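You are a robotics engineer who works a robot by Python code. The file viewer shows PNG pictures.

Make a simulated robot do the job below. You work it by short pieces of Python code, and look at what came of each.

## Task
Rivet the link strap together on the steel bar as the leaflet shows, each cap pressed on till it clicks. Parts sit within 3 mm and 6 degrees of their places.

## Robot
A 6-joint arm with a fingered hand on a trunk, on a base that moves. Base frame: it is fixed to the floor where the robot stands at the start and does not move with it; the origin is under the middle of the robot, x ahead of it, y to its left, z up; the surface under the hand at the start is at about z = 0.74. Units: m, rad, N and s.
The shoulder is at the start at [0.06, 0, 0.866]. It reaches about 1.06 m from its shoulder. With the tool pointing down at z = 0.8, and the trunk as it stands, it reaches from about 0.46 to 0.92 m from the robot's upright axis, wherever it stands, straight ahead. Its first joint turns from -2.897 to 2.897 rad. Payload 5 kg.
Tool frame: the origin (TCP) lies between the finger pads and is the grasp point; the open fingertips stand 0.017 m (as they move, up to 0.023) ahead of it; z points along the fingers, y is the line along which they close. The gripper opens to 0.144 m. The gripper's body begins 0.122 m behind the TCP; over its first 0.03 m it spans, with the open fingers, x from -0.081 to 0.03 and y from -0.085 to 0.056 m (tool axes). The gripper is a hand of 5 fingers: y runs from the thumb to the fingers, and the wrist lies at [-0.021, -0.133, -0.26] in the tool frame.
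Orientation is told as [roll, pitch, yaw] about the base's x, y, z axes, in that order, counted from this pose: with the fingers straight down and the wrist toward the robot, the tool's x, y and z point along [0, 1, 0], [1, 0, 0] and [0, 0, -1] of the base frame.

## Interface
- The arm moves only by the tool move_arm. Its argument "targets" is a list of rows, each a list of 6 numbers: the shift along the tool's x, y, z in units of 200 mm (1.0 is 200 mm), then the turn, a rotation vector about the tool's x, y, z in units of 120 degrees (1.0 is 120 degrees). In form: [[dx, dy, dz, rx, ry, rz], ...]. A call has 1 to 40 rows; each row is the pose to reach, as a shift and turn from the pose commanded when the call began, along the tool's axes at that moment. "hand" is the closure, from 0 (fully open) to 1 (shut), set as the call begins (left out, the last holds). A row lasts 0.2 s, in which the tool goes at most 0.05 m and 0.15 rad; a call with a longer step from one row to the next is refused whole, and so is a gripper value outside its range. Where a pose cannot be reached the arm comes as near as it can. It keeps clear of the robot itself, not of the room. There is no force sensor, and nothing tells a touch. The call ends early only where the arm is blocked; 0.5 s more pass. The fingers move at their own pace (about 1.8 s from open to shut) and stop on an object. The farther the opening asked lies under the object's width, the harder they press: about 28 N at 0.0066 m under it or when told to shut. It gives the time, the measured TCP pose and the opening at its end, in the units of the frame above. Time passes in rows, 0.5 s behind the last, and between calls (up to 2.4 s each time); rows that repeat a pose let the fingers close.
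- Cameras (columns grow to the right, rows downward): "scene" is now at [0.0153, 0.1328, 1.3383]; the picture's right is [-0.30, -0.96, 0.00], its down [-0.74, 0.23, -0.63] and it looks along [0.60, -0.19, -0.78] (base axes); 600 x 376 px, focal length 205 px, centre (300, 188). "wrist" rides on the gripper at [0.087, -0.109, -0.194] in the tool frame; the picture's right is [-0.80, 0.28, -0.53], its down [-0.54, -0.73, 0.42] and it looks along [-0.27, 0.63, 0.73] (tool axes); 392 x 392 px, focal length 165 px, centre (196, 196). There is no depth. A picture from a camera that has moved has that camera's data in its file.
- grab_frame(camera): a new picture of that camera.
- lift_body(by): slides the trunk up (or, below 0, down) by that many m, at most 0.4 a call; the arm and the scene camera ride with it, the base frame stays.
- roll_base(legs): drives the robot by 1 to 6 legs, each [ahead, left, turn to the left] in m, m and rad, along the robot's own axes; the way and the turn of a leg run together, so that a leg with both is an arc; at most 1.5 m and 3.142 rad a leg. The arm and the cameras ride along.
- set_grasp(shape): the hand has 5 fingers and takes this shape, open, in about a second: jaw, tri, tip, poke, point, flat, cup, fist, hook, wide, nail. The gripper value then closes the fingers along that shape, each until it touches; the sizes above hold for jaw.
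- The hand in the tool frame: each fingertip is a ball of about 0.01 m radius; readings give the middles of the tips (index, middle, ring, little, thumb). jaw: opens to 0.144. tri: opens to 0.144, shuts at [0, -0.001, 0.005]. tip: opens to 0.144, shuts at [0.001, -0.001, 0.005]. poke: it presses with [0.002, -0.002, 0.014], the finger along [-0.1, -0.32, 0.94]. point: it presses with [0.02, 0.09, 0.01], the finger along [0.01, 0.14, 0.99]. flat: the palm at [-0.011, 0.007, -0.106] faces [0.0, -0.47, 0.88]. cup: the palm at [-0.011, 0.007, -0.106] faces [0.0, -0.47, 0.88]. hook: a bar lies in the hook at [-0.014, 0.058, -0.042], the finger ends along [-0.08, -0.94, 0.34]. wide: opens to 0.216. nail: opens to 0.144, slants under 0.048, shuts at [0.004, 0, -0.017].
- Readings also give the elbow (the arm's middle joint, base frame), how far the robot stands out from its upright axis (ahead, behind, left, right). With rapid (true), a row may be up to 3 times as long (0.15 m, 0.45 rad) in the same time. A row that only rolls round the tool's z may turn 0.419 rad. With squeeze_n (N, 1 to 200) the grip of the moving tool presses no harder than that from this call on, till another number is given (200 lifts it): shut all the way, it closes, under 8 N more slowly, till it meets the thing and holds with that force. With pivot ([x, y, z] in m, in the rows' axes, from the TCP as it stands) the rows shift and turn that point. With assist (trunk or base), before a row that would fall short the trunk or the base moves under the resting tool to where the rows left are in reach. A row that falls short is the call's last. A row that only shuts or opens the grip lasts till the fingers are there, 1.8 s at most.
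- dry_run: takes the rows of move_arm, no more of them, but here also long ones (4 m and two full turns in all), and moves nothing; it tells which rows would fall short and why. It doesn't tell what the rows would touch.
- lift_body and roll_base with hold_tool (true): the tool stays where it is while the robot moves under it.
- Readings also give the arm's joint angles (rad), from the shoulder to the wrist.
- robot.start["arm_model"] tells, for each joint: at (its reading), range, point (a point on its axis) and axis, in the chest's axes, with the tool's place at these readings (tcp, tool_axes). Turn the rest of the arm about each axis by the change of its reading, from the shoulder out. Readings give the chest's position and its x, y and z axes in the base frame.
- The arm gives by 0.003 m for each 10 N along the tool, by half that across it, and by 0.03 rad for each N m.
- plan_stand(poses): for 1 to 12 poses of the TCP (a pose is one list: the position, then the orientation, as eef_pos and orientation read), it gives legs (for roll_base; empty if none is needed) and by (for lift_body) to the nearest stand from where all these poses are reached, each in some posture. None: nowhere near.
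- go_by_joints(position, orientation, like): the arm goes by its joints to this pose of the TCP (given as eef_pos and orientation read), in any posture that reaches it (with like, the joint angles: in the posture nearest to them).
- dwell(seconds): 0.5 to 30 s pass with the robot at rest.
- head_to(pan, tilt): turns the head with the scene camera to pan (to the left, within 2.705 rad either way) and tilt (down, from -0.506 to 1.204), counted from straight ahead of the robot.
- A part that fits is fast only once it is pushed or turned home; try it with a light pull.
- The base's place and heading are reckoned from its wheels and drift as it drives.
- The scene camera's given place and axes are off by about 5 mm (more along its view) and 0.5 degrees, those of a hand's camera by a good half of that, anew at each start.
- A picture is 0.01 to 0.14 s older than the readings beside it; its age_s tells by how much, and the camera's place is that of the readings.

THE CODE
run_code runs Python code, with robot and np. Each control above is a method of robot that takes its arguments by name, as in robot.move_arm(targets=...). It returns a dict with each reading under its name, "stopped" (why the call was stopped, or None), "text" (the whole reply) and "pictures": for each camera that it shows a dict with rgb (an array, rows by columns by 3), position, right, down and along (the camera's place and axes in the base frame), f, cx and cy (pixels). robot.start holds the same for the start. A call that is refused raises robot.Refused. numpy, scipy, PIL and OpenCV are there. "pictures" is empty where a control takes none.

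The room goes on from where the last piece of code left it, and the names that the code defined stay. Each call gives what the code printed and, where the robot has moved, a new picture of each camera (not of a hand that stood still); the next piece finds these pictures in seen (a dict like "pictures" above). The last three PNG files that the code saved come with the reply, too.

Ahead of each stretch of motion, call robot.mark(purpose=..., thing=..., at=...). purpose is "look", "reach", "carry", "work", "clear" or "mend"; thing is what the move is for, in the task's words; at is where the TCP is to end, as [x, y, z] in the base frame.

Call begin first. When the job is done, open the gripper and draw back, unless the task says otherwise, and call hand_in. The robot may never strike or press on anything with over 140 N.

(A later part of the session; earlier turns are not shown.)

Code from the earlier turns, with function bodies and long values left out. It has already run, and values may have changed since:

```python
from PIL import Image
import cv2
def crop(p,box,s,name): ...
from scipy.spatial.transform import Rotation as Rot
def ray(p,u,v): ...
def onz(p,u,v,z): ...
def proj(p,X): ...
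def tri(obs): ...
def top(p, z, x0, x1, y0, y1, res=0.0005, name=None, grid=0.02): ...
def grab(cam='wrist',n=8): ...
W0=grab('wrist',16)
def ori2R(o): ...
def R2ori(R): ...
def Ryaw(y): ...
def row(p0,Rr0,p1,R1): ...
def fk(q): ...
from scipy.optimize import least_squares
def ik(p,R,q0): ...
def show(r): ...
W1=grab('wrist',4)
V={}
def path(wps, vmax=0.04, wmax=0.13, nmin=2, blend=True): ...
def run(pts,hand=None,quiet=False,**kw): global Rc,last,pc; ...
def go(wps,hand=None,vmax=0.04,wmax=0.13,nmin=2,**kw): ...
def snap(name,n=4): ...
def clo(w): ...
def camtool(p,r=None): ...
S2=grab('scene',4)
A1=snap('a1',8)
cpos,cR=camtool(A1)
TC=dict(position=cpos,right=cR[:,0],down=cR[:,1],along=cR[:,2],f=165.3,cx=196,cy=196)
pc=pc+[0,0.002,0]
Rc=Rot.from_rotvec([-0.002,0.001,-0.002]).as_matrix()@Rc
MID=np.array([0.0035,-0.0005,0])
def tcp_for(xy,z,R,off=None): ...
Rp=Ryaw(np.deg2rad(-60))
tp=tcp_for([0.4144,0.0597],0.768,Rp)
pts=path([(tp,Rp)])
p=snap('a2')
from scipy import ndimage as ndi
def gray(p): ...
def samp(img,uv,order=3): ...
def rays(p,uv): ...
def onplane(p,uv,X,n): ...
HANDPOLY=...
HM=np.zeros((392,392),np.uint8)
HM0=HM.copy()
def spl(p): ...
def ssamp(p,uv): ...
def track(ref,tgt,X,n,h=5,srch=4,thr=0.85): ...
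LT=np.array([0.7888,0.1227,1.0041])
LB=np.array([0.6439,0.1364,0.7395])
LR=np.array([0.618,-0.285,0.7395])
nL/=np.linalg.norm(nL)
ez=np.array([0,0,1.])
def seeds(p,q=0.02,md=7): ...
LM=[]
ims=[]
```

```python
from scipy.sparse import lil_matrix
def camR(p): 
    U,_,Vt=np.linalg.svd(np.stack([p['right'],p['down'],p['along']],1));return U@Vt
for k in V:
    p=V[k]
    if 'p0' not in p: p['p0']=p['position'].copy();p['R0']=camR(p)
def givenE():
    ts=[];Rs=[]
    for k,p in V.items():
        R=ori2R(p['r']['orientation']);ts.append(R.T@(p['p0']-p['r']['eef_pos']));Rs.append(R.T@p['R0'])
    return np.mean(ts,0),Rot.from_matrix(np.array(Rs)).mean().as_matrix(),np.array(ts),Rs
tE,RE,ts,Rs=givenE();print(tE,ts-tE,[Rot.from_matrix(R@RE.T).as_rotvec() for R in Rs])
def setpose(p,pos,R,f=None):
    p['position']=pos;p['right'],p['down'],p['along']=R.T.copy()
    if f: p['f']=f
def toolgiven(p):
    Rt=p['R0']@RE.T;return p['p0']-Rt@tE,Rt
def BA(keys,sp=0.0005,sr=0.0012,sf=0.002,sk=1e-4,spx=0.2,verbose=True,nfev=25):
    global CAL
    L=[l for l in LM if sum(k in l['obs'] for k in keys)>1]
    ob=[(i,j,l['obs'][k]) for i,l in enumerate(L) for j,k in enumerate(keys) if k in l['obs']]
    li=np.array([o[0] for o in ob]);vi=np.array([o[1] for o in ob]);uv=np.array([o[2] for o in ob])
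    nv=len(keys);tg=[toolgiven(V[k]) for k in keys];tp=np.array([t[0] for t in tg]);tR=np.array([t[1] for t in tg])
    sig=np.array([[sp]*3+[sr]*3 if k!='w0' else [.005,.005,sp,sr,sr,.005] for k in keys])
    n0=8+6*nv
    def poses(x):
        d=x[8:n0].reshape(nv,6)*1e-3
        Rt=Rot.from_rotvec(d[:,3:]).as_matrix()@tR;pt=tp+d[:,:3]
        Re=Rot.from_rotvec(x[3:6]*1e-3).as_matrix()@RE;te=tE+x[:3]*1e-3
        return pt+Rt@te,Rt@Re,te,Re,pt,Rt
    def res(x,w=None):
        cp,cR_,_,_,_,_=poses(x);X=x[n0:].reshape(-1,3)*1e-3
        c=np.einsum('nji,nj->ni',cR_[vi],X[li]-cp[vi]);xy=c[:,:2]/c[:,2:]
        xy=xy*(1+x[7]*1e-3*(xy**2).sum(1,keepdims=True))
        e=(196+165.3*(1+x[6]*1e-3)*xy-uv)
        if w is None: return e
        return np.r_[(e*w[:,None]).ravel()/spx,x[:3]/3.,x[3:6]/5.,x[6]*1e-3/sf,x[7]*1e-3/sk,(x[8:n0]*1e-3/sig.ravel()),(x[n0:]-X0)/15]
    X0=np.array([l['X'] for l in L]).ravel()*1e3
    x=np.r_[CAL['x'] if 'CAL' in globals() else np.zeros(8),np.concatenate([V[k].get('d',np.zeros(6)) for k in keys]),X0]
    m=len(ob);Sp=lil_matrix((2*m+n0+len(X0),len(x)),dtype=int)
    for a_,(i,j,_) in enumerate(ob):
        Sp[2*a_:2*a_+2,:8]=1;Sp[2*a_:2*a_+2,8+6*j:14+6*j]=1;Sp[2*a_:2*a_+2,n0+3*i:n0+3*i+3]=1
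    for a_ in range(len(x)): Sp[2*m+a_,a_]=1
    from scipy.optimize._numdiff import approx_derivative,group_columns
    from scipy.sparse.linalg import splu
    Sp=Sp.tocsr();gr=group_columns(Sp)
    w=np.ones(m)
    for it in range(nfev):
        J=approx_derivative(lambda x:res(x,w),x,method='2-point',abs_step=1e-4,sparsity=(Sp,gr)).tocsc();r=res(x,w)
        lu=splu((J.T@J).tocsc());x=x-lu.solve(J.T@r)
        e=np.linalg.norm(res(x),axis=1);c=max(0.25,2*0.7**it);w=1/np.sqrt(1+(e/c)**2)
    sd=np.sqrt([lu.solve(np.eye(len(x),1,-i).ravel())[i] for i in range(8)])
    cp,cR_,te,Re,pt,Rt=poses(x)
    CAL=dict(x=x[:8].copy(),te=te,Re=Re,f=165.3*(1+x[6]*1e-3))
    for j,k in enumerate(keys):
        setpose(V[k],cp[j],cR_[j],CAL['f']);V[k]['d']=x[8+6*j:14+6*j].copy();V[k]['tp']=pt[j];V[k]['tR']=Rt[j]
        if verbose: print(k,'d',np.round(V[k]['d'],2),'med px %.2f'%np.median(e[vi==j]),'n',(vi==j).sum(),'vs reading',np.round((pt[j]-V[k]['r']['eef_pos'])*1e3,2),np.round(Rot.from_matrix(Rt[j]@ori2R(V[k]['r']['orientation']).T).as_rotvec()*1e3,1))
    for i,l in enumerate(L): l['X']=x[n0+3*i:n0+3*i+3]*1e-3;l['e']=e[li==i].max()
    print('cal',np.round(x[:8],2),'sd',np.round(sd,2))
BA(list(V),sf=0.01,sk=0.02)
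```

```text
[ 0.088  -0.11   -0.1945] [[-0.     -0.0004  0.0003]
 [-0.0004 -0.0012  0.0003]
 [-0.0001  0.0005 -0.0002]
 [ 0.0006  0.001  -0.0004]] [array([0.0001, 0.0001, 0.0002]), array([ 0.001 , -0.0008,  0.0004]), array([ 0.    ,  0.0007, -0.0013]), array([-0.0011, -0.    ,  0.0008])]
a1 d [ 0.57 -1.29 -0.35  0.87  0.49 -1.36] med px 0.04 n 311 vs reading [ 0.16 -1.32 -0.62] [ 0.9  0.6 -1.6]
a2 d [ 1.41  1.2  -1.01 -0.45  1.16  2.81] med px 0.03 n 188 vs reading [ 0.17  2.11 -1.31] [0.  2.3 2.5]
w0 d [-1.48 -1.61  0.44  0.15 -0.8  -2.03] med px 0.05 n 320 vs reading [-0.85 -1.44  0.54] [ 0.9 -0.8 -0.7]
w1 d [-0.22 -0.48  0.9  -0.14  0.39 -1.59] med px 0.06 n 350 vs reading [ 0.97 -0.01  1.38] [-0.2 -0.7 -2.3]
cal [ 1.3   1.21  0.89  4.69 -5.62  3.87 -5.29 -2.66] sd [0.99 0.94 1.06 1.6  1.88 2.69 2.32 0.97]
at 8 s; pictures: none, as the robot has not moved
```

```python
BA(list(V),sp=0.0009,sr=0.0015,sf=0.001,sk=1e-4,nfev=12)
Xs=np.array([l['X'] for l in LM if l['kind']=='tab' and l['e']<.2 and 'a2' in l['obs']]);print(np.round(Xs[np.argsort(Xs[:,2])],4))
Xl=np.array([l['X'] for l in LM if l['kind']=='leaf' and l['e']<.2 and len(l['obs'])>2]);c=Xl.mean(0);n=np.linalg.svd(Xl-c)[2][2];print(c,n,np.std((Xl-c)@n))
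ims=[top(V[k],0.744,0.39,0.49,-0.08,0.135,res=0.00025) for k in ['w0','w1','a1','a2']]
Image.fromarray(np.vstack([np.hstack(ims[:2]),np.hstack(ims[2:])])).save('a.png')
```

```text
a1 d [ 0.56 -1.23 -0.13  0.12 -0.46 -0.79] med px 0.04 n 311 vs reading [ 0.15 -1.25 -0.41] [ 0.2 -0.4 -1. ]
a2 d [ 1.62  1.03 -1.07 -0.69  0.33  1.52] med px 0.03 n 188 vs reading [ 0.38  1.95 -1.38] [-0.2  1.5  1.2]
w0 d [-2.29 -1.7   0.48  0.31 -0.01 -1.83] med px 0.05 n 320 vs reading [-1.65 -1.53  0.58] [ 1.  -0.  -0.5]
w1 d [-0.49 -0.6   0.63  0.06  1.   -0.75] med px 0.06 n 350 vs reading [ 0.7  -0.13  1.12] [ 0.  -0.1 -1.5]
cal [ 0.41 -0.73  1.13  1.89 -1.3   2.08 -0.07 -0.  ] sd [1.24 1.13 1.21 1.76 2.04 2.94 0.82 0.1 ]
[[ 0.56    0.1419  0.7357]
 [ 0.5845  0.1515  0.7358]
 [ 0.5907  0.1311  0.7362]
 [ 0.5209  0.1468  0.7366]
 [ 0.5584  0.1296  0.7372]
 [ 0.3313  0.1257  0.7396]
 [ 0.3311  0.1264  0.7396]
 [ 0.5219  0.0901  0.7425]
 [ 0.3539  0.1096  0.7438]
 [ 0.4021  0.1192  0.7461]
 [ 0.546   0.0344  0.747 ]
 [ 0.5738 -0.0356  0.7478]
 [ 0.5729 -0.0754  0.7479]
 [ 0.5597 -0.0684  0.7481]
 [ 0.5546 -0.0729  0.7484]
 [ 0.5607 -0.0293  0.7486]
 [ 0.5488 -0.0304  0.7493]
 [ 0.5303 -0.0522  0.7494]
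 [ 0.5572 -0.0892  0.7495]
 [ 0.556  -0.0322  0.7496]
 [ 0.5603  0.0042  0.75  ]
 [ 0.55   -0.1264  0.7502]
 [ 0.5442 -0.0925  0.7503]
 [ 0.5549 -0.1277  0.7505]
 [ 0.5229  0.0671  0.7505]
 [ 0.5255 -0.1219  0.7505]
 [ 0.5248  0.0712  0.7506]
 [ 0.5302  0.0074  0.7507]
 [ 0.575  -0.135   0.7507]
 [ 0.5165 -0.1437  0.7508]
 [ 0.5734 -0.1365  0.7509]
 [ 0.5531 -0.1523  0.7509]
 [ 0.5182 -0.1454  0.7511]
 [ 0.5307  0.0091  0.7511]
 [ 0.5497 -0.1548  0.7512]]
[0.6945 0.0064 0.8612] [ 0.8623 -0.0676 -0.5018] 0.0003052039461240976
at 8 s; pictures: a.png
```

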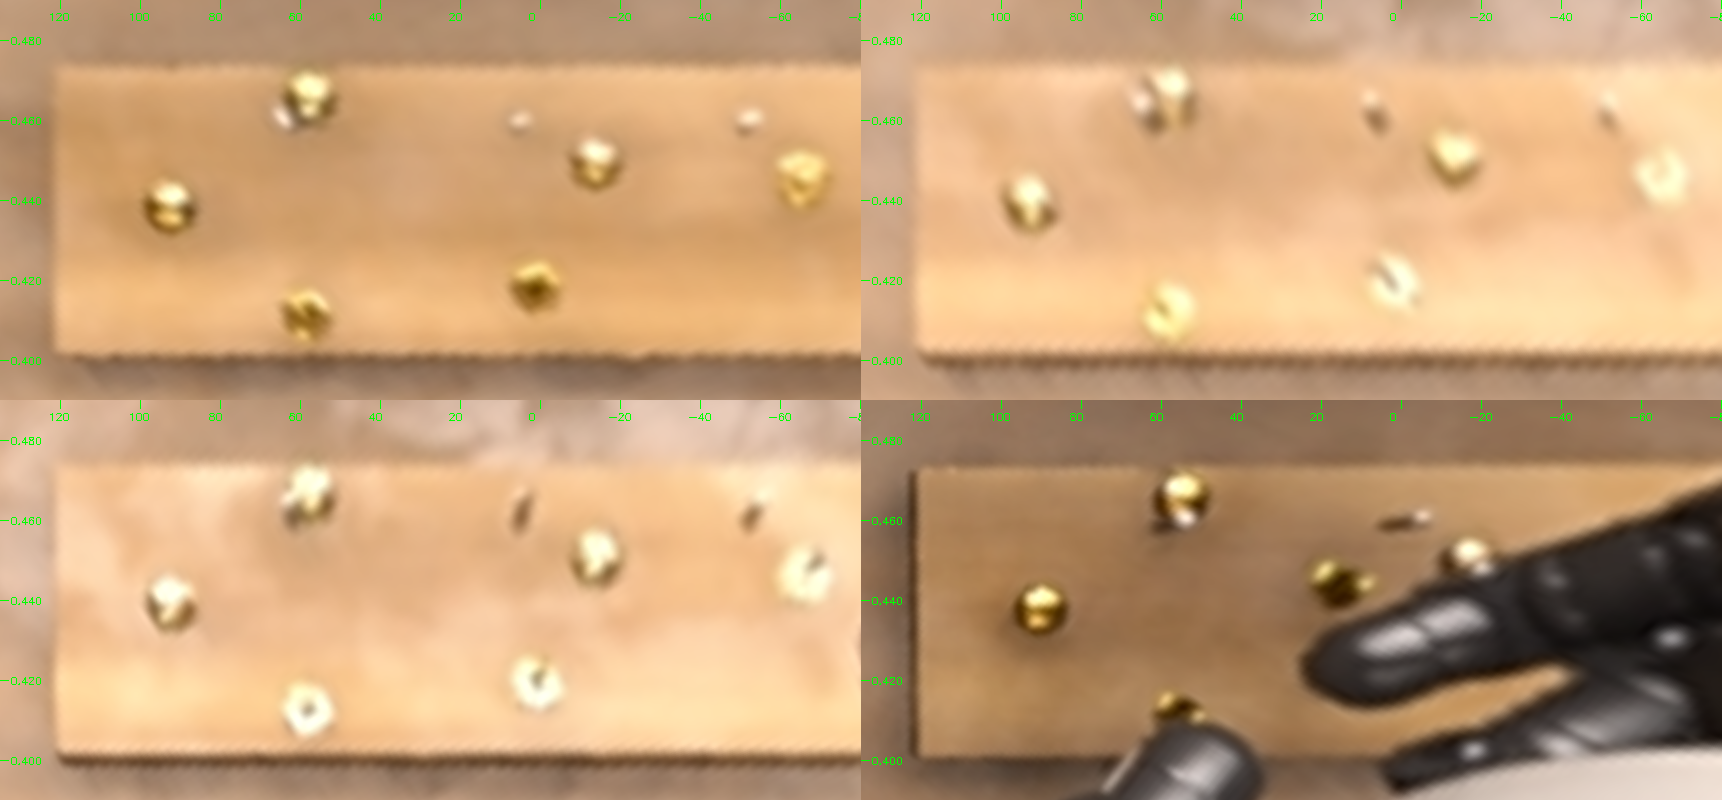

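```python
S3=grab('scene',4);pp=grab('wrist',4)
crop(S3,(230,130,330,210),10,'a.png')
crop(pp,(150,175,225,250),14,'b.png')
top(S2,0.757,0.38,0.50,-0.30,0.14,res=0.0004,name='c.png');
print(np.abs(pp['f32']/pp['f32'].mean()-V['a2']['f32']/V['a2']['f32'].mean()).max())
print(last['text'])
```

```text
0.07176304
t: 7.8
eef_pos: [0.4097, 0.0556, 0.7691]
orientation: [0.001, 0.007, -1.043]
width: 0.0205
shape: nail
fingertips: [[0.0045, 0.0209, -0.0157], [-0.0119, -0.0049, -0.067], [-0.0341, -0.0102, -0.0787], [-0.0523, -0.0116, -0.0887], [0.0026, -0.0219, -0.019]]
joint angles: [-0.52, 0.201, 0.0, 1.901, -1.094, 1.353, 1.522]
elbow: [-0.0006, -0.0273, 1.2032]
joints allow a turn about the tool's z of: [2.618, -1.047]
trunk travel left (down, up): [-0.275, 0.315]
robot x, y, heading: [-0.1534, -0.084, -0.001]
stands out: [0.62, 0.319, 0.319, 0.319]
chest position: [-0.1546, -0.0796, 0.8661]
chest axes: [[1.0, -0.0015, -0.0007], [0.0015, 1.0, -0.0009], [0.0007, 0.0009, 1.0]]
head pan, tilt: [-0.3, 0.888]
at 8 s; pictures: a.png, b.png, c.png
```

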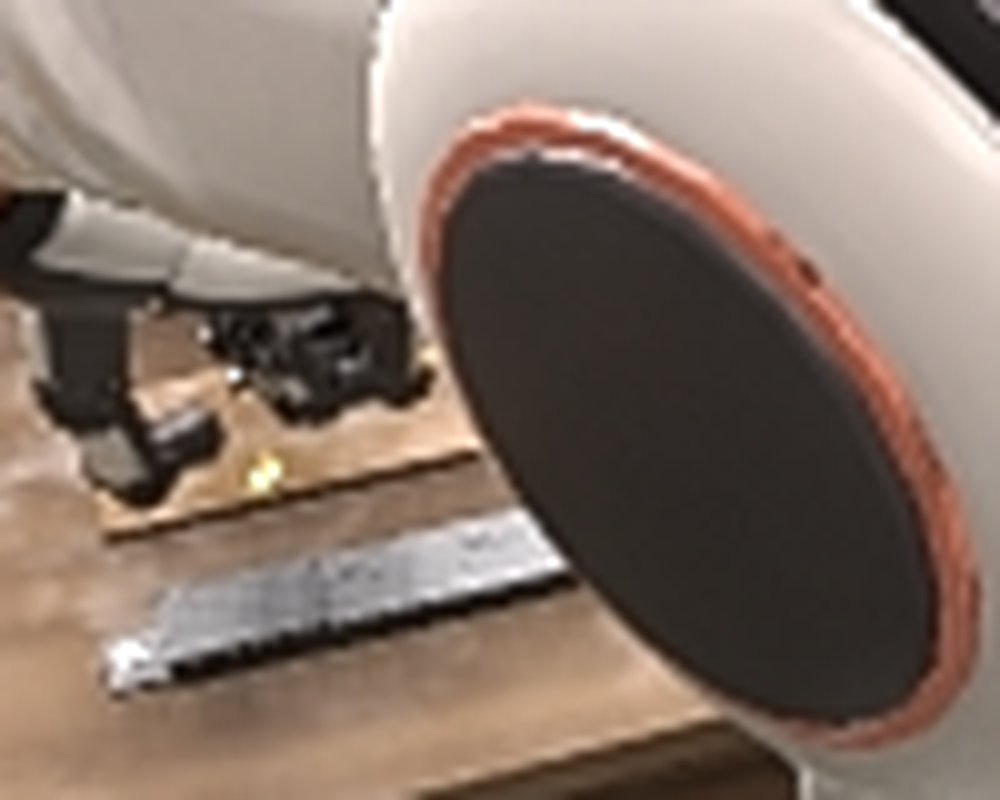

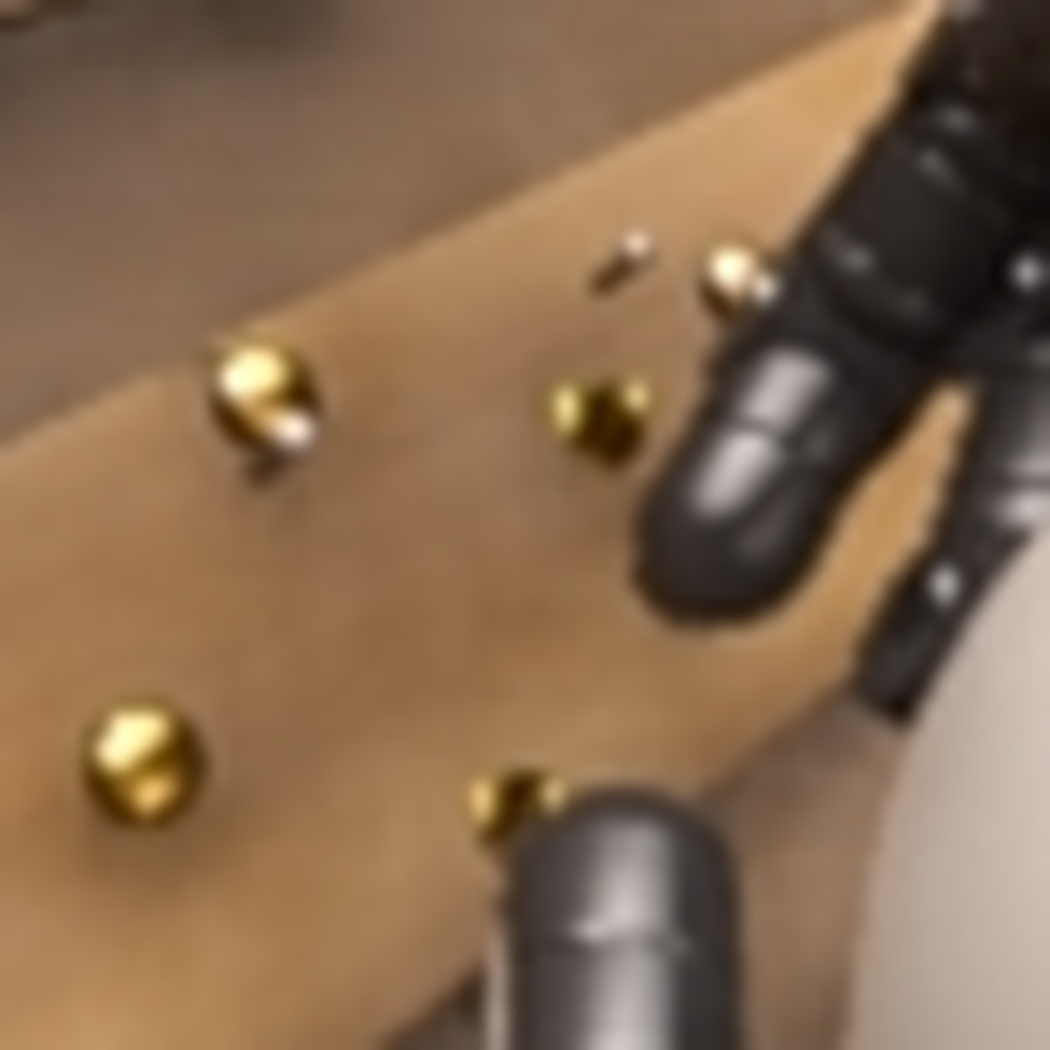

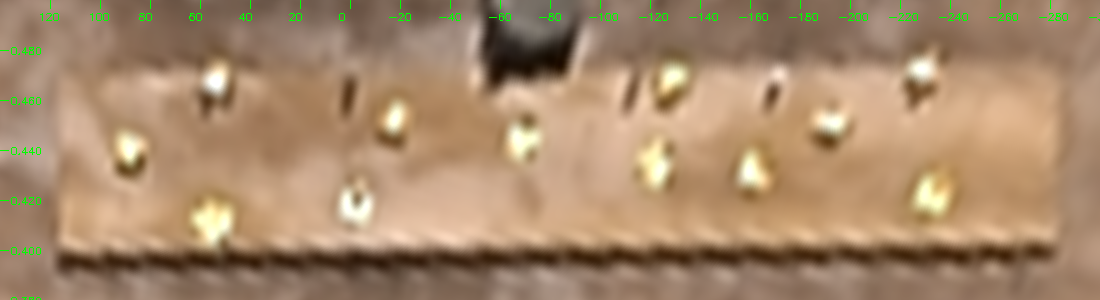

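```python
def csamp(p,uv):
    if 'spl3' not in p: p['spl3']=[ndi.spline_filter(p['f32'][...,c],3) for c in range(3)]
    return np.stack([ndi.map_coordinates(s,[uv[...,1]-.5,uv[...,0]-.5],order=3,mode='nearest',prefilter=False) for s in p['spl3']],-1)
def edgepts(p,A,B,n=30,w=2.5,ming=4,sign=0,usemask=True):
    A=np.array(A,float);B=np.array(B,float)
    X=A+(B-A)*np.linspace(0,1,n)[:,None]
    ok=(X-p['position'])@p['along']>0.05
    uv=proj(p,X);t=proj(p,X+(B-A)*1e-3)-uv;t/=np.linalg.norm(t,axis=1,keepdims=True);nn=np.stack([-t[:,1],t[:,0]],1)
    s=np.arange(-w-.5,w+.51,.1);out=[]
    for u,tt,m,o in zip(uv,t,nn,ok):
        if not o or u.min()<6 or u.max()>386 or (usemask and p['hm'][int(u[1])-2:int(u[1])+3,int(u[0])-2:int(u[0])+3].any()): continue
        pr=csamp(p,u+s[:,None,None]*m+np.array([-1,0,1.])[None,:,None]*tt).mean(1)
        g=pr[10:]-pr[:-10];gm=np.linalg.norm(g,axis=1) if sign==0 else sign*g.sum(1)/1.73
        i=gm.argmax()
        if gm[i]<ming or i in(0,len(gm)-1): continue
        out.append(u+m*s[5+i])
    return np.array(out).reshape(-1,2)
def linedist(p,A,B,pts):
    A=np.array(A,float);B=np.array(B,float)
    nrm=np.cross(A-p['position'],B-p['position']);l=np.array([nrm@p['right'],nrm@p['down'],nrm@p['along']*p['f']])
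    return ((pts-196)@l[:2]+l[2])/np.linalg.norm(l[:2])
def fitedges(model,x0,keys,its=2,**kw):
    x=np.array(x0,float)
    for it in range(its):
        data=[(k,i,edgepts(V[k],A,B,**kw)) for k in keys for i,(A,B) in enumerate(model(x))]
        data=[d for d in data if len(d[2])>2]
        f=lambda x:np.concatenate([linedist(V[k],*model(x)[i],pts) for k,i,pts in data])
        s=least_squares(f,x,loss='cauchy',f_scale=.25,x_scale=1e-3);x=s.x
    print([(k,i,len(pts),round(float(np.median(linedist(V[k],*model(x)[i],pts))),2)) for k,i,pts in data])
    return x
def boardm(x):
    xn,xf,yl,z,a=x
    return [((xn+a*.11,.11,z),(xn-a*.26,-.26,z)),((xf+a*.11,.11,z),(xf-a*.26,-.26,z)),((.408,yl+a*.03,z),(.468,yl-a*.03,z))]
xb=fitedges(boardm,[.4015,.4737,.121,.744,0],list(V),w=1.5);print(xb)
def barm(x):
    xn,xf,z,a=x
    return [((xn+a*.09,.09,z),(xn-a*.25,-.25,z)),((xf+a*.09,.09,z),(xf-a*.25,-.25,z))]
ims=[top(V[k],0.754,0.315,0.38,-0.29,0.14,res=0.00025) for k in ['w0','w1','a1']]
Image.fromarray(np.vstack(ims)).save('a.png')
```

```text
[('a1', 0, 14, 0.0), ('a1', 1, 14, -0.1), ('a1', 2, 30, 0.09), ('a2', 1, 12, 0.0), ('a2', 2, 30, 0.0), ('w0', 0, 29, 0.01), ('w0', 1, 25, 0.0), ('w0', 2, 30, -0.11), ('w1', 0, 30, -0.1), ('w1', 1, 30, -0.0), ('w1', 2, 30, -0.01)]
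[ 0.4015  0.4735  0.1211  0.7445 -0.001 ]
at 8 s; pictures: a.png
```

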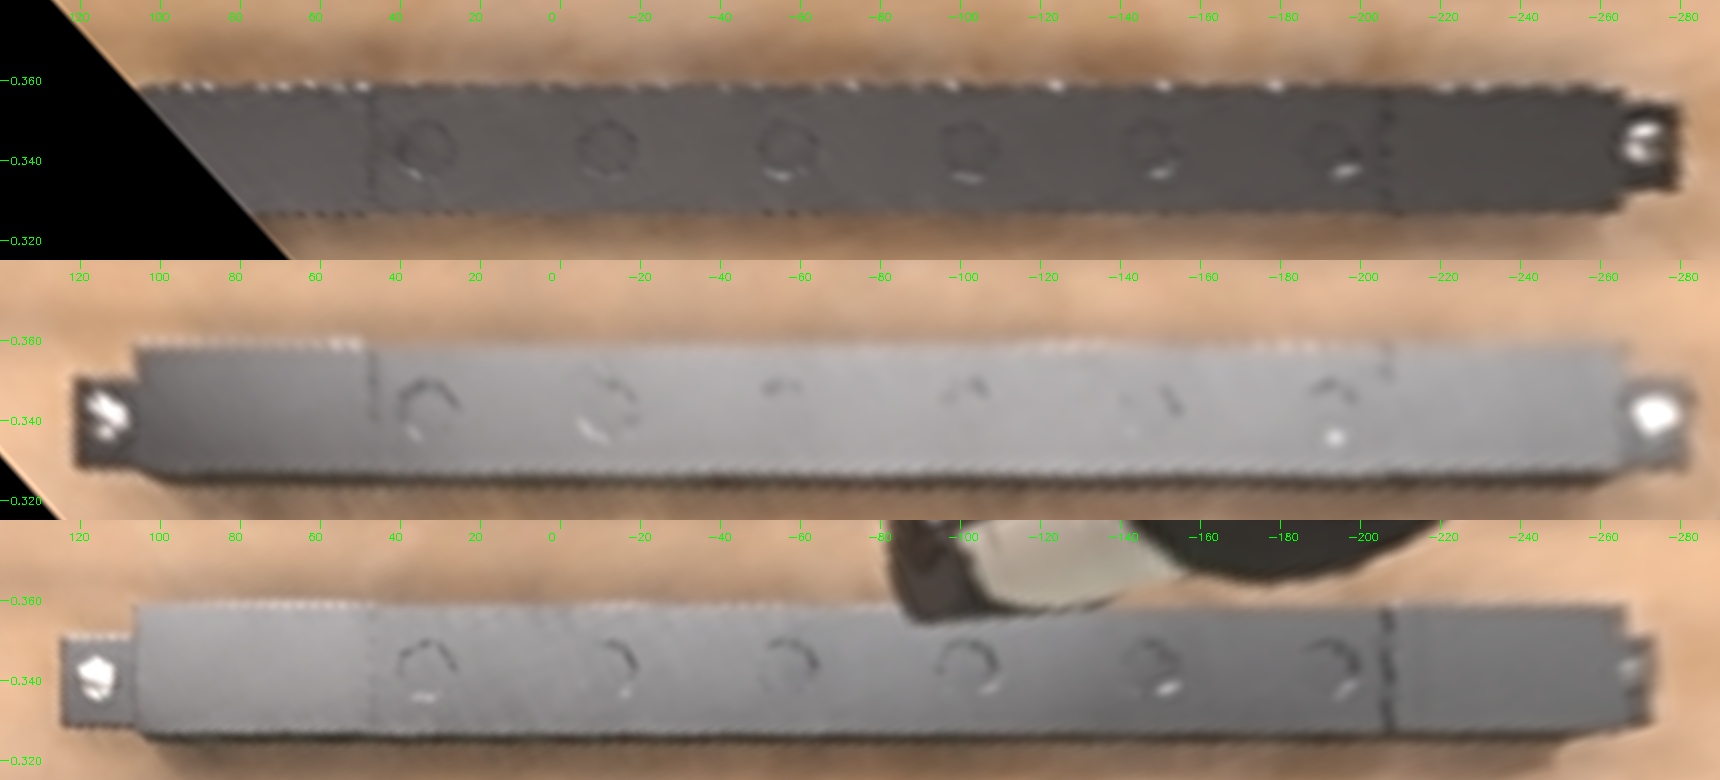

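```python
xr=fitedges(barm,[.3272,.359,.7545,0],['w0','w1','a1'],w=1.5);print(xr)
def toolcam():
    Re=CAL['Re'];return dict(position=CAL['te'],right=Re[:,0],down=Re[:,1],along=Re[:,2],f=CAL['f'],cx=196,cy=196)
def circ(c,r,z=None,n=40):
    a=np.linspace(0,2*np.pi,n+1);return np.stack([c[0]+r*np.cos(a),c[1]+r*np.sin(a),np.full(n+1,c[2] if z is None else z)],1)
def ballsil(cam,c,r):
    d=np.array(c)-cam['position'];d/=np.linalg.norm(d);e1=np.cross(d,[1,0,0]);e1/=np.linalg.norm(e1);e2=np.cross(d,e1)
    a=np.linspace(0,2*np.pi,41)[:,None];return proj(cam,np.array(c)+r*(e1*np.cos(a)+e2*np.sin(a)))
def zoom(p,box,s,curves=(),name=None,gamma=1.0):
    xs=box[0]+(np.arange((box[2]-box[0])*s)+.5)/s;ys=box[1]+(np.arange((box[3]-box[1])*s)+.5)/s
    U,Vv=np.meshgrid(xs,ys);im=cv2.remap(p['f32'],(U-.5).astype(np.float32),(Vv-.5).astype(np.float32),cv2.INTER_LANCZOS4)
    im=(255*(np.clip(im,0,255)/255)**gamma).astype(np.uint8).copy()
    for c,col in curves:
        q=((np.atleast_2d(c)-box[:2])*s-.5)
        if len(q)==1: cv2.drawMarker(im,(int(round(q[0,0])),int(round(q[0,1]))),col,cv2.MARKER_CROSS,9,1)
        else: cv2.polylines(im,[np.round(q*16).astype(np.int32)],False,col,1,cv2.LINE_AA,4)
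    if name: Image.fromarray(im).save(name)
    return im
G_=(0,255,0);B_=(0,200,255);M_=(255,0,255)
def tipcurves(p):
    tc=toolcam();ft=p['r']['fingertips'];return [(ballsil(tc,ft[0],.009),G_),(ballsil(tc,ft[4],.0095),G_)]
p=V['a2'];ZB=0.7445
cv=tipcurves(p)+[(proj(p,circ([.4118,.058,ZB+.001],.006)),B_),(proj(p,circ([.4435,.017,ZB+.001],.006)),B_),(proj(p,np.array([[.4435,.017,ZB],[.4435,.017,ZB+.01]])),M_),(proj(p,circ([.438,.092,ZB+.001],.006)),B_)]
zoom(p,(150,190,225,265),14,cv,'a.png',gamma=.7);
p=V['a1'];zoom(p,(170,190,225,265),14,tipcurves(p),'b.png',gamma=.7);
```

```text
[('w0', 0, 28, -0.02), ('w0', 1, 30, 0.09), ('w1', 0, 29, 0.09), ('w1', 1, 30, -0.01), ('a1', 0, 27, -0.02), ('a1', 1, 19, -0.01)]
[ 0.3265  0.3586  0.7551 -0.0008]
at 8 s; pictures: a.png, b.png
```

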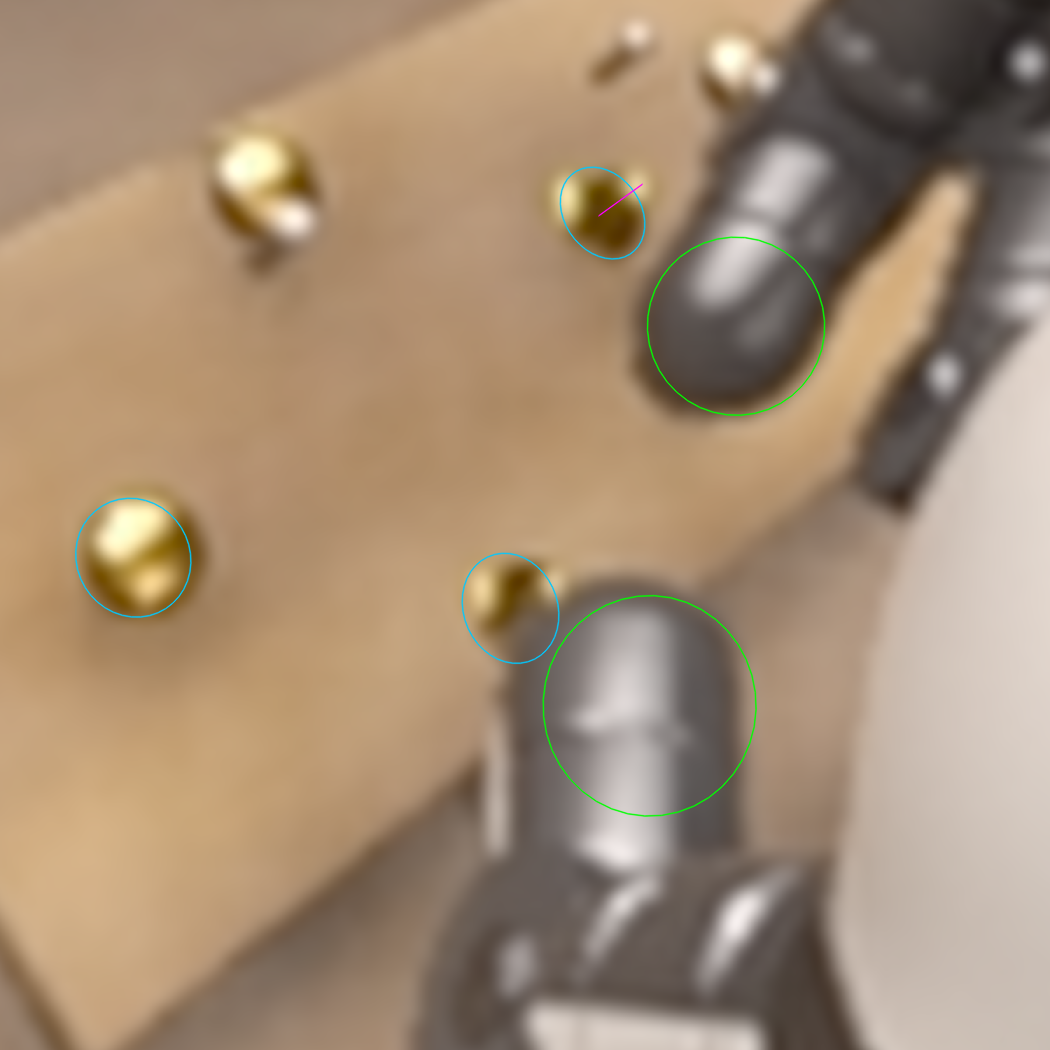

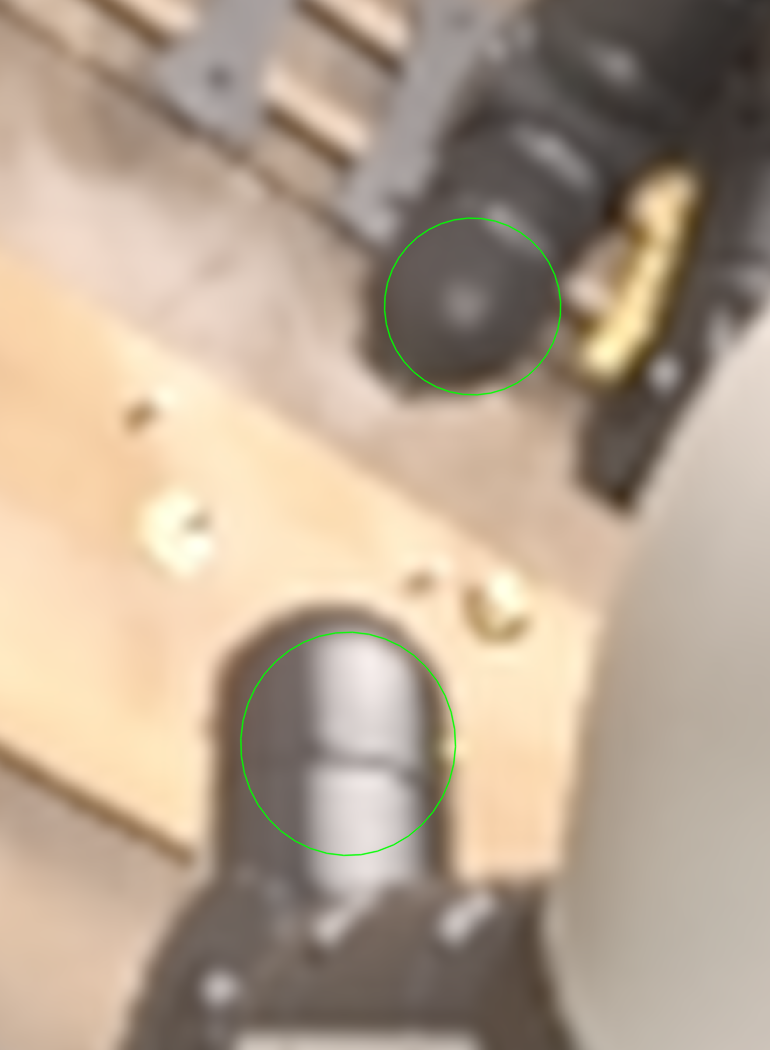

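```python
import inspect
TIPX=np.array([0.0035,-0.0005,-0.0173]);TIPUV=proj(toolcam(),TIPX)+[-1.2,-0.9];print(TIPUV)
def BA(keys,sp=0.0009,sr=0.0015,sf=0.001,sk=1e-4,spx=0.2,verbose=True,nfev=8,c0=1.0):
    global CAL
    from scipy.optimize._numdiff import approx_derivative,group_columns
    from scipy.sparse.linalg import splu
    from scipy.sparse import coo_matrix
    L=[l for l in LM if sum(k in l['obs'] for k in keys)>1]
    ob=[(i,j,l['obs'][k]) for i,l in enumerate(L) for j,k in enumerate(keys) if k in l['obs']]
    li=np.array([o[0] for o in ob]);vi=np.array([o[1] for o in ob]);uv=np.array([o[2] for o in ob])
    nv=len(keys);tg=[toolgiven(V[k]) for k in keys];tp=np.array([t[0] for t in tg]);tR=np.array([t[1] for t in tg])
    sig=np.array([[sp]*3+[sr]*3 if k!='w0' else [.005,.005,sp,sr,sr,.005] for k in keys])
    n0=8+6*nv
    def poses(x):
        d=x[8:n0].reshape(nv,6)*1e-3
        Rt=Rot.from_rotvec(d[:,3:]).as_matrix()@tR;pt=tp+d[:,:3]
        Re=Rot.from_rotvec(x[3:6]*1e-3).as_matrix()@RE;te=tE+x[:3]*1e-3
        return pt+Rt@te,Rt@Re,te,Re,pt,Rt
    def res(x,w=None):
        cp,cR_,te,Re,_,_=poses(x);X=x[n0:].reshape(-1,3)*1e-3;f=165.3*(1+x[6]*1e-3)
        c=np.einsum('nji,nj->ni',cR_[vi],X[li]-cp[vi]);xy=c[:,:2]/c[:,2:]
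        e=(196+f*xy-uv)
        if w is None: return e
        ct=Re.T@(TIPX-te)
        return np.r_[(e*w[:,None]).ravel()/spx,x[:3]/3.,x[3:6]/5.,x[6]*1e-3/sf,x[7]*1e-3/sk,(x[8:n0]*1e-3/sig.ravel()),(x[n0:]-X0)/15,(196+f*ct[:2]/ct[2]-TIPUV)/.4]
    X0=np.array([l['X'] for l in L]).ravel()*1e3
    x=np.r_[CAL['x'],np.concatenate([V[k].get('d',np.zeros(6)) for k in keys]),X0]
    m=len(ob);cols=np.hstack([np.tile(np.arange(8),(m,1)),8+6*vi[:,None]+np.arange(6),n0+3*li[:,None]+np.arange(3)])
    rr=np.r_[np.repeat(2*np.arange(m),17),np.repeat(2*np.arange(m)+1,17),2*m+np.arange(len(x)),np.repeat(2*m+len(x)+np.arange(2),8)]
    cc=np.r_[cols.ravel(),cols.ravel(),np.arange(len(x)),np.tile(np.arange(8),2)]
    Sp=coo_matrix((np.ones(len(rr),int),(rr,cc))).tocsr()
    gr=np.r_[np.arange(8),8+np.tile(np.arange(6),nv),14+np.tile(np.arange(3),len(L))]
    e=np.linalg.norm(res(x),axis=1);w=1/np.sqrt(1+(e/c0)**2)
    for it in range(nfev):
        J=approx_derivative(lambda x:res(x,w),x,method='2-point',abs_step=1e-4,sparsity=(Sp,gr)).tocsc();r=res(x,w)
        lu=splu((J.T@J).tocsc());x=x-lu.solve(J.T@r)
        e=np.linalg.norm(res(x),axis=1);c=max(0.2,c0*0.6**it);w=1/np.sqrt(1+(e/c)**2)
    sd=np.sqrt([lu.solve(np.eye(len(x),1,-i).ravel())[i] for i in range(8)])
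    cp,cR_,te,Re,pt,Rt=poses(x)
    CAL=dict(x=x[:8].copy(),te=te,Re=Re,f=165.3*(1+x[6]*1e-3))
    for j,k in enumerate(keys):
        setpose(V[k],cp[j],cR_[j],CAL['f']);V[k]['d']=x[8+6*j:14+6*j].copy();V[k]['tp']=pt[j];V[k]['tR']=Rt[j]
        if verbose: print(k,'d',np.round(V[k]['d'],2),'px %.2f'%np.median(e[vi==j]),'n',(vi==j).sum(),'vs reading',np.round((pt[j]-V[k]['r']['eef_pos'])*1e3,2),np.round(Rot.from_matrix(Rt[j]@ori2R(V[k]['r']['orientation']).T).as_rotvec()*1e3,1))
    for i,l in enumerate(L):
        l['X']=x[n0+3*i:n0+3*i+3]*1e-3;ee=e[li==i];l['e']=np.sqrt(np.mean(np.sort(ee)[:max(2,int(np.ceil(.8*len(ee))))]**2))
    print('cal',np.round(x[:8],2),'sd',np.round(sd,2))
BA(list(V))
xb=fitedges(boardm,xb,list(V),w=1.5);print(xb);xr=fitedges(barm,xr,['w0','w1','a1'],w=1.5);print(xr)
def applyd(p,d):
    pt,Rt=toolgiven(p);Rt=Rot.from_rotvec(d[3:]*1e-3).as_matrix()@Rt;pt=pt+d[:3]*1e-3
    setpose(p,pt+Rt@CAL['te'],Rt@CAL['Re'],CAL['f']);p['tp']=pt;p['tR']=Rt;p['d']=np.array(d)
def localize(name,verbose=True,hm=None):
    p=V[name];p['p0']=p.get('p0',p['position'].copy());p['R0']=p.get('R0',camR(p));p['hm']=HM if hm is None else hm
    applyd(p,np.zeros(6));ob=[]
    for l in LM:
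        l['obs'].pop(name,None)
        if l.get('e',0)>0.3 or l.get('dead') or l['ref']==name: continue
        t=track(V[l['ref']],p,l['X'],l['n'],srch=3)
        if t: l['obs'][name]=t[0];ob.append((l['X'],t[0],1. if len(l['obs'])>3 else .4))
    X=np.array([o[0] for o in ob]).reshape(-1,3);uv=np.array([o[1] for o in ob]).reshape(-1,2);w=np.array([o[2] for o in ob])
    d=np.zeros(6);ww=w.copy()
    for c in (2,1,.4,.2,.2):
        def f(d):
            applyd(p,d);return np.r_[((proj(p,X)-uv)*ww[:,None]).ravel()/.15,d[:3]/.9,d[3:]/1.5]
        s=least_squares(f,d);d=s.x;applyd(p,d);e=np.linalg.norm(proj(p,X)-uv,axis=1);ww=w/np.sqrt(1+(e/c)**2)
    sd=np.sqrt(np.diag(np.linalg.inv(s.jac.T@s.jac)))
    if verbose: print(name,'n',len(X),'px %.2f'%(np.median(e) if len(e) else -1),'d',np.round(d,1),'sd',np.round(sd[:3],2),'tp',p['tp'],'ori',R2ori(p['tR']),'tp-cmd',np.round((p['tp']-p['pc'])*1e3,1),np.round(Rot.from_matrix(p['tR']@p['Rc'].T).as_rotvec()*1e3,1))
    return p
def look(name,n=4,**kw):
    snap(name,n);return localize(name,**kw)
ims=[top(V[k],xb[3]+.001,0.40,0.425,0.045,0.072,res=0.00007,grid=0.005) for k in ['w0','w1','a1','a2']]
Image.fromarray(np.vstack([np.hstack(ims[:2]),np.hstack(ims[2:])])).save('a.png')
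print(V['a2']['tp'],R2ori(V['a2']['tR']))
```

```text
[198.4924 225.052 ]
a1 d [ 0.19 -0.57 -0.15  0.22 -0.48 -0.62] px 0.04 n 311 vs reading [-0.22 -0.6  -0.42] [ 0.3 -0.4 -0.8]
a2 d [ 1.87  0.79 -1.17 -0.63  0.5   1.44] px 0.03 n 188 vs reading [ 0.63  1.71 -1.48] [-0.2  1.7  1.1]
w0 d [-2.42 -0.9   0.35  0.31  0.02 -1.75] px 0.05 n 320 vs reading [-1.78 -0.74  0.45] [ 1.   0.  -0.4]
w1 d [-0.39 -0.26  0.38  0.19  0.86 -0.55] px 0.06 n 350 vs reading [0.79 0.21 0.87] [ 0.2 -0.2 -1.3]
cal [-1.39 -1.44  0.61  2.12 -0.36 -0.42 -0.15  0.  ] sd [0.88 0.79 1.05 1.73 2.   2.66 0.83 0.1 ]
[('a1', 0, 14, -0.01), ('a1', 1, 14, -0.11), ('a1', 2, 30, 0.1), ('a2', 1, 12, -0.01), ('a2', 2, 30, -0.03), ('w0', 0, 29, 0.0), ('w0', 1, 25, -0.01), ('w0', 2, 30, -0.1), ('w1', 0, 30, -0.06), ('w1', 1, 30, -0.01), ('w1', 2, 30, -0.0)]
[ 0.4005  0.4724  0.1207  0.7449 -0.0033]
[('w0', 0, 28, -0.04), ('w0', 1, 30, 0.07), ('w1', 0, 29, 0.09), ('w1', 1, 30, -0.0), ('a1', 0, 27, -0.02), ('a1', 1, 19, -0.01)]
[ 0.3255  0.3577  0.7553 -0.0029]
[0.4103 0.0573 0.7676] [-0.0005  0.0077 -1.0419]
at 8 s; pictures: a.png
```

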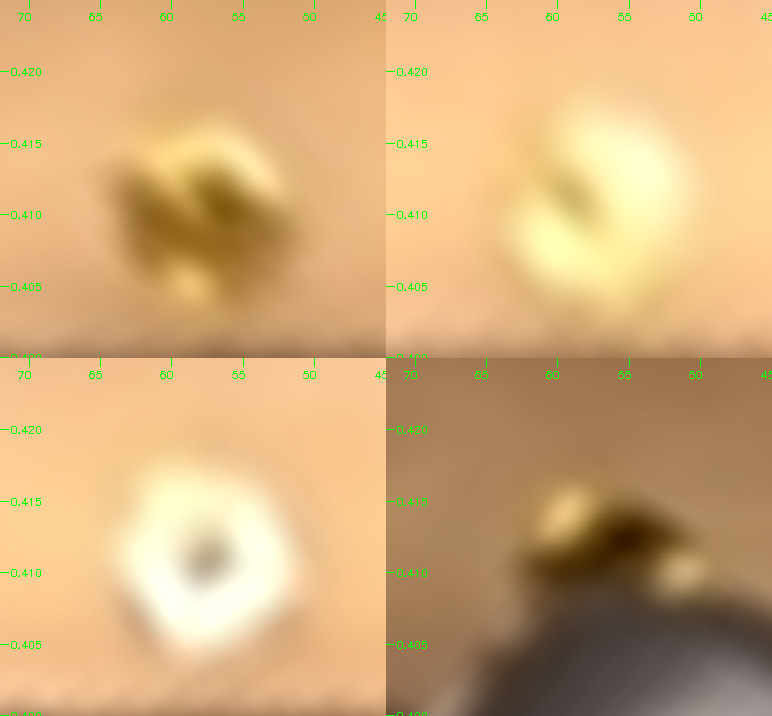

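```python
ZB=0.7449;ZR=0.7553
def aim(p,xy,z,off=None):
    # command that brings tool point off over xy, TCP at height z, judged from picture p
    t=tcp_for(xy,z,p['tR'],off);return p['pc']+(t-p['tp'])
p=V['a2']
go([(aim(p,[0.4102,0.057],ZB-0.001),Rc)],vmax=0.012)
p=look('a3')
cv=tipcurves(p)+[(proj(p,circ([.4102,.057,ZB+.001],.006)),B_),(proj(p,p['tp']+p['tR']@np.array([.0035,-.0005,-.006])),M_)]
zoom(p,(165,195,230,260),15,cv,'a.png',gamma=.7);
```

```text
t 8.9 stop None cmd [0.4087 0.055  0.7443] err mm [-0.4 -1.6  0.1] ori err [0.0061 0.0035 0.0042] w 0.0205 tips [0.0045, 0.0209, -0.0157] [0.0026, -0.0219, -0.019]
a3 n 164 px 0.13 d [ 0.8  0.9 -0.8  0.9  1.1  1.5] sd [0.06 0.06 0.16] tp [0.4085 0.0539 0.7438] ori [-0.0014  0.0076 -1.0418] tp-cmd [-0.2 -1.1 -0.5] [5.9 5.1 5.4]
at 9 s; pictures: scene, wrist, a.png
```

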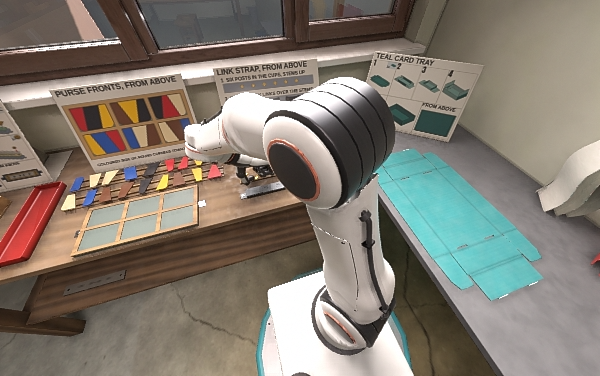

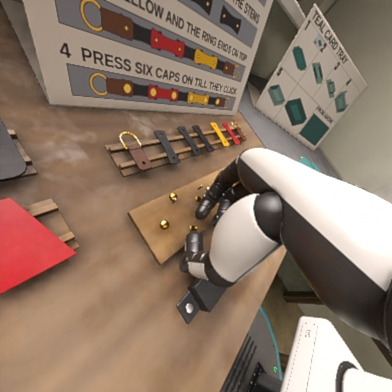

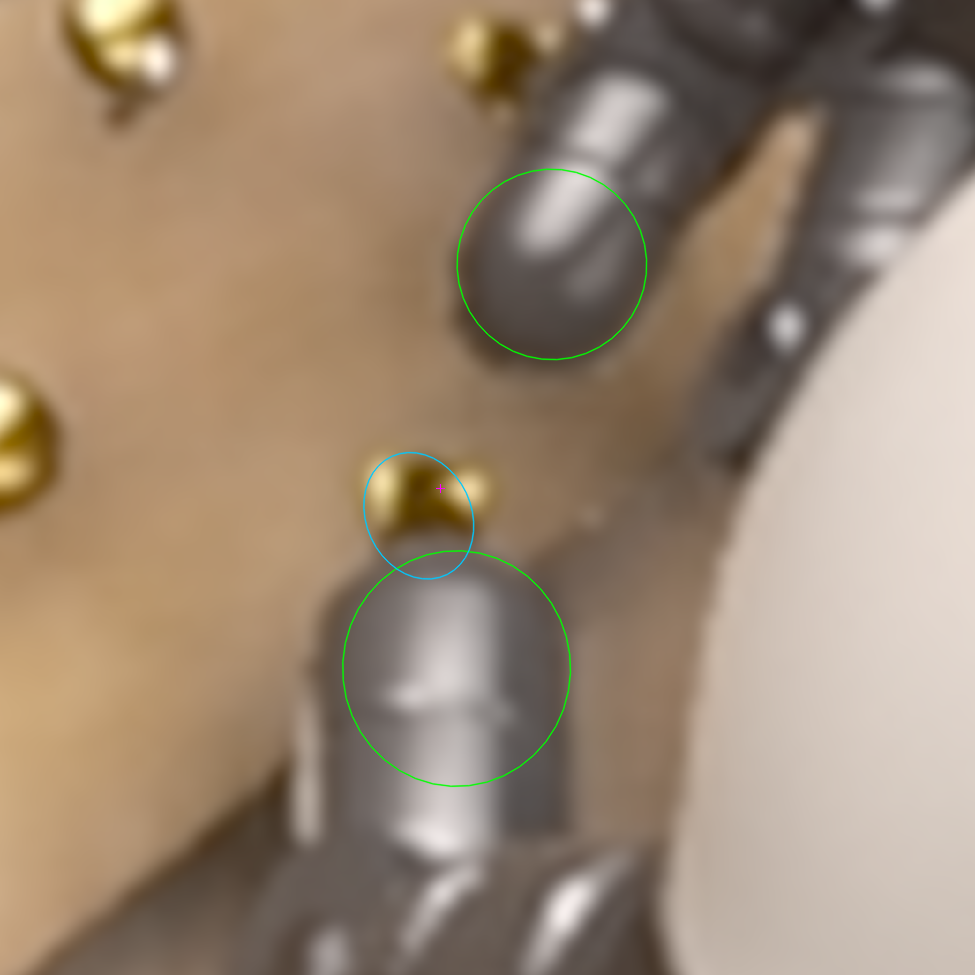

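```python
go([(aim(p,[0.4102,0.057],ZB-0.007),Rc)],vmax=0.004)
p=look('a4')
cv=tipcurves(p)+[(proj(p,circ([.4102,.057,ZB+.001],.006)),B_),(proj(p,p['tp']+p['tR']@np.array([.0035,-.0005,-.006])),M_)]
zoom(p,(165,195,230,260),15,cv,'a.png',gamma=.7);
```

```text
t 10.2 stop None cmd [0.4076 0.0559 0.7384] err mm [ 0.3 -0.3  3.9] ori err [ 0.0051 -0.0028  0.0022] w 0.0219 tips [0.0039, 0.0216, -0.0161] [0.0026, -0.0219, -0.019]
a4 n 157 px 0.12 d [ 0.9  1.4 -0.8 -0.4  3.2  0.9] sd [0.05 0.05 0.11] tp [0.4082 0.0558 0.7403] ori [ 0.0036  0.0032 -1.0433] tp-cmd [ 0.6 -0.1  1.9] [ 4.5 -1.5  3.8]
at 10 s; pictures: scene, wrist, a.png
```

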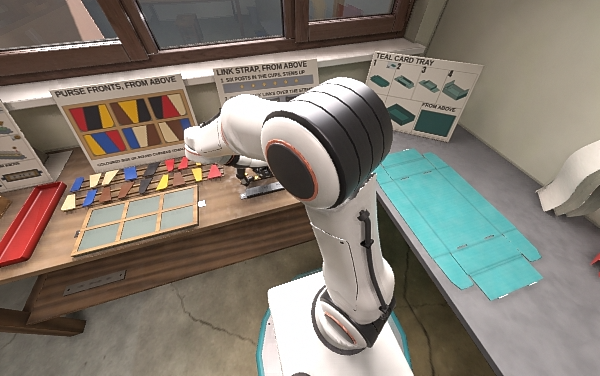

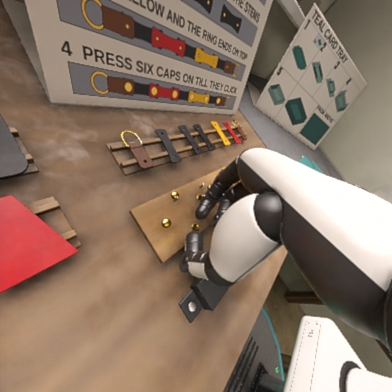

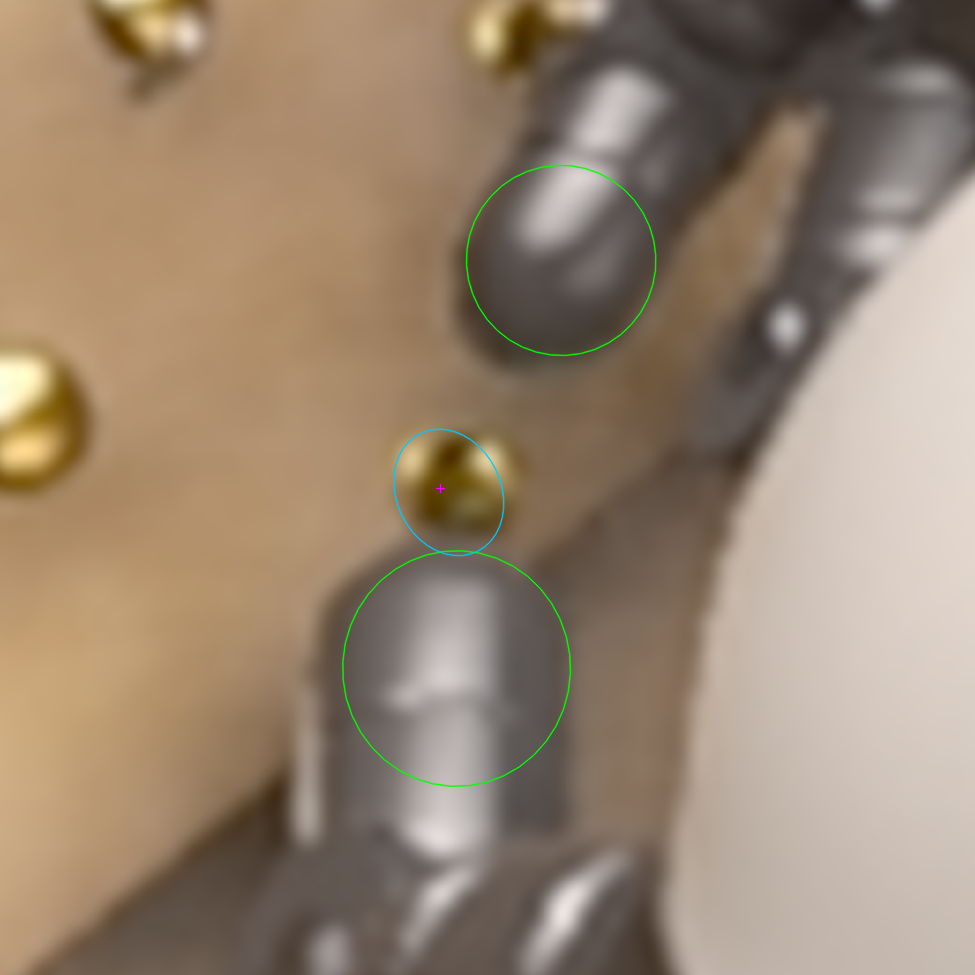

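```python
run([(pc,Rc)],hand=1,squeeze_n=5)
p=look('a5')
cv=tipcurves(p)+[(proj(p,circ([.4102,.057,ZB+.001],.006)),B_)]
zoom(p,(165,195,230,260),15,cv,'a.png',gamma=.7);
```

```text
t 10.9 stop None cmd [0.4076 0.0559 0.7384] err mm [ 0.6 -1.8  3.4] ori err [ 0.0061 -0.0046  0.0012] w 0.0121 tips [0.0043, 0.015, -0.0156] [0.0032, -0.0154, -0.0181]
a5 n 160 px 0.13 d [ 0.8  1.5 -0.8 -0.8  2.   0.6] sd [0.05 0.05 0.11] tp [0.4089 0.0557 0.7405] ori [ 0.0053  0.002  -1.0427] tp-cmd [ 1.3 -0.2  2. ] [ 4.3 -3.6  4.5]
at 11 s; pictures: scene, wrist, a.png
```

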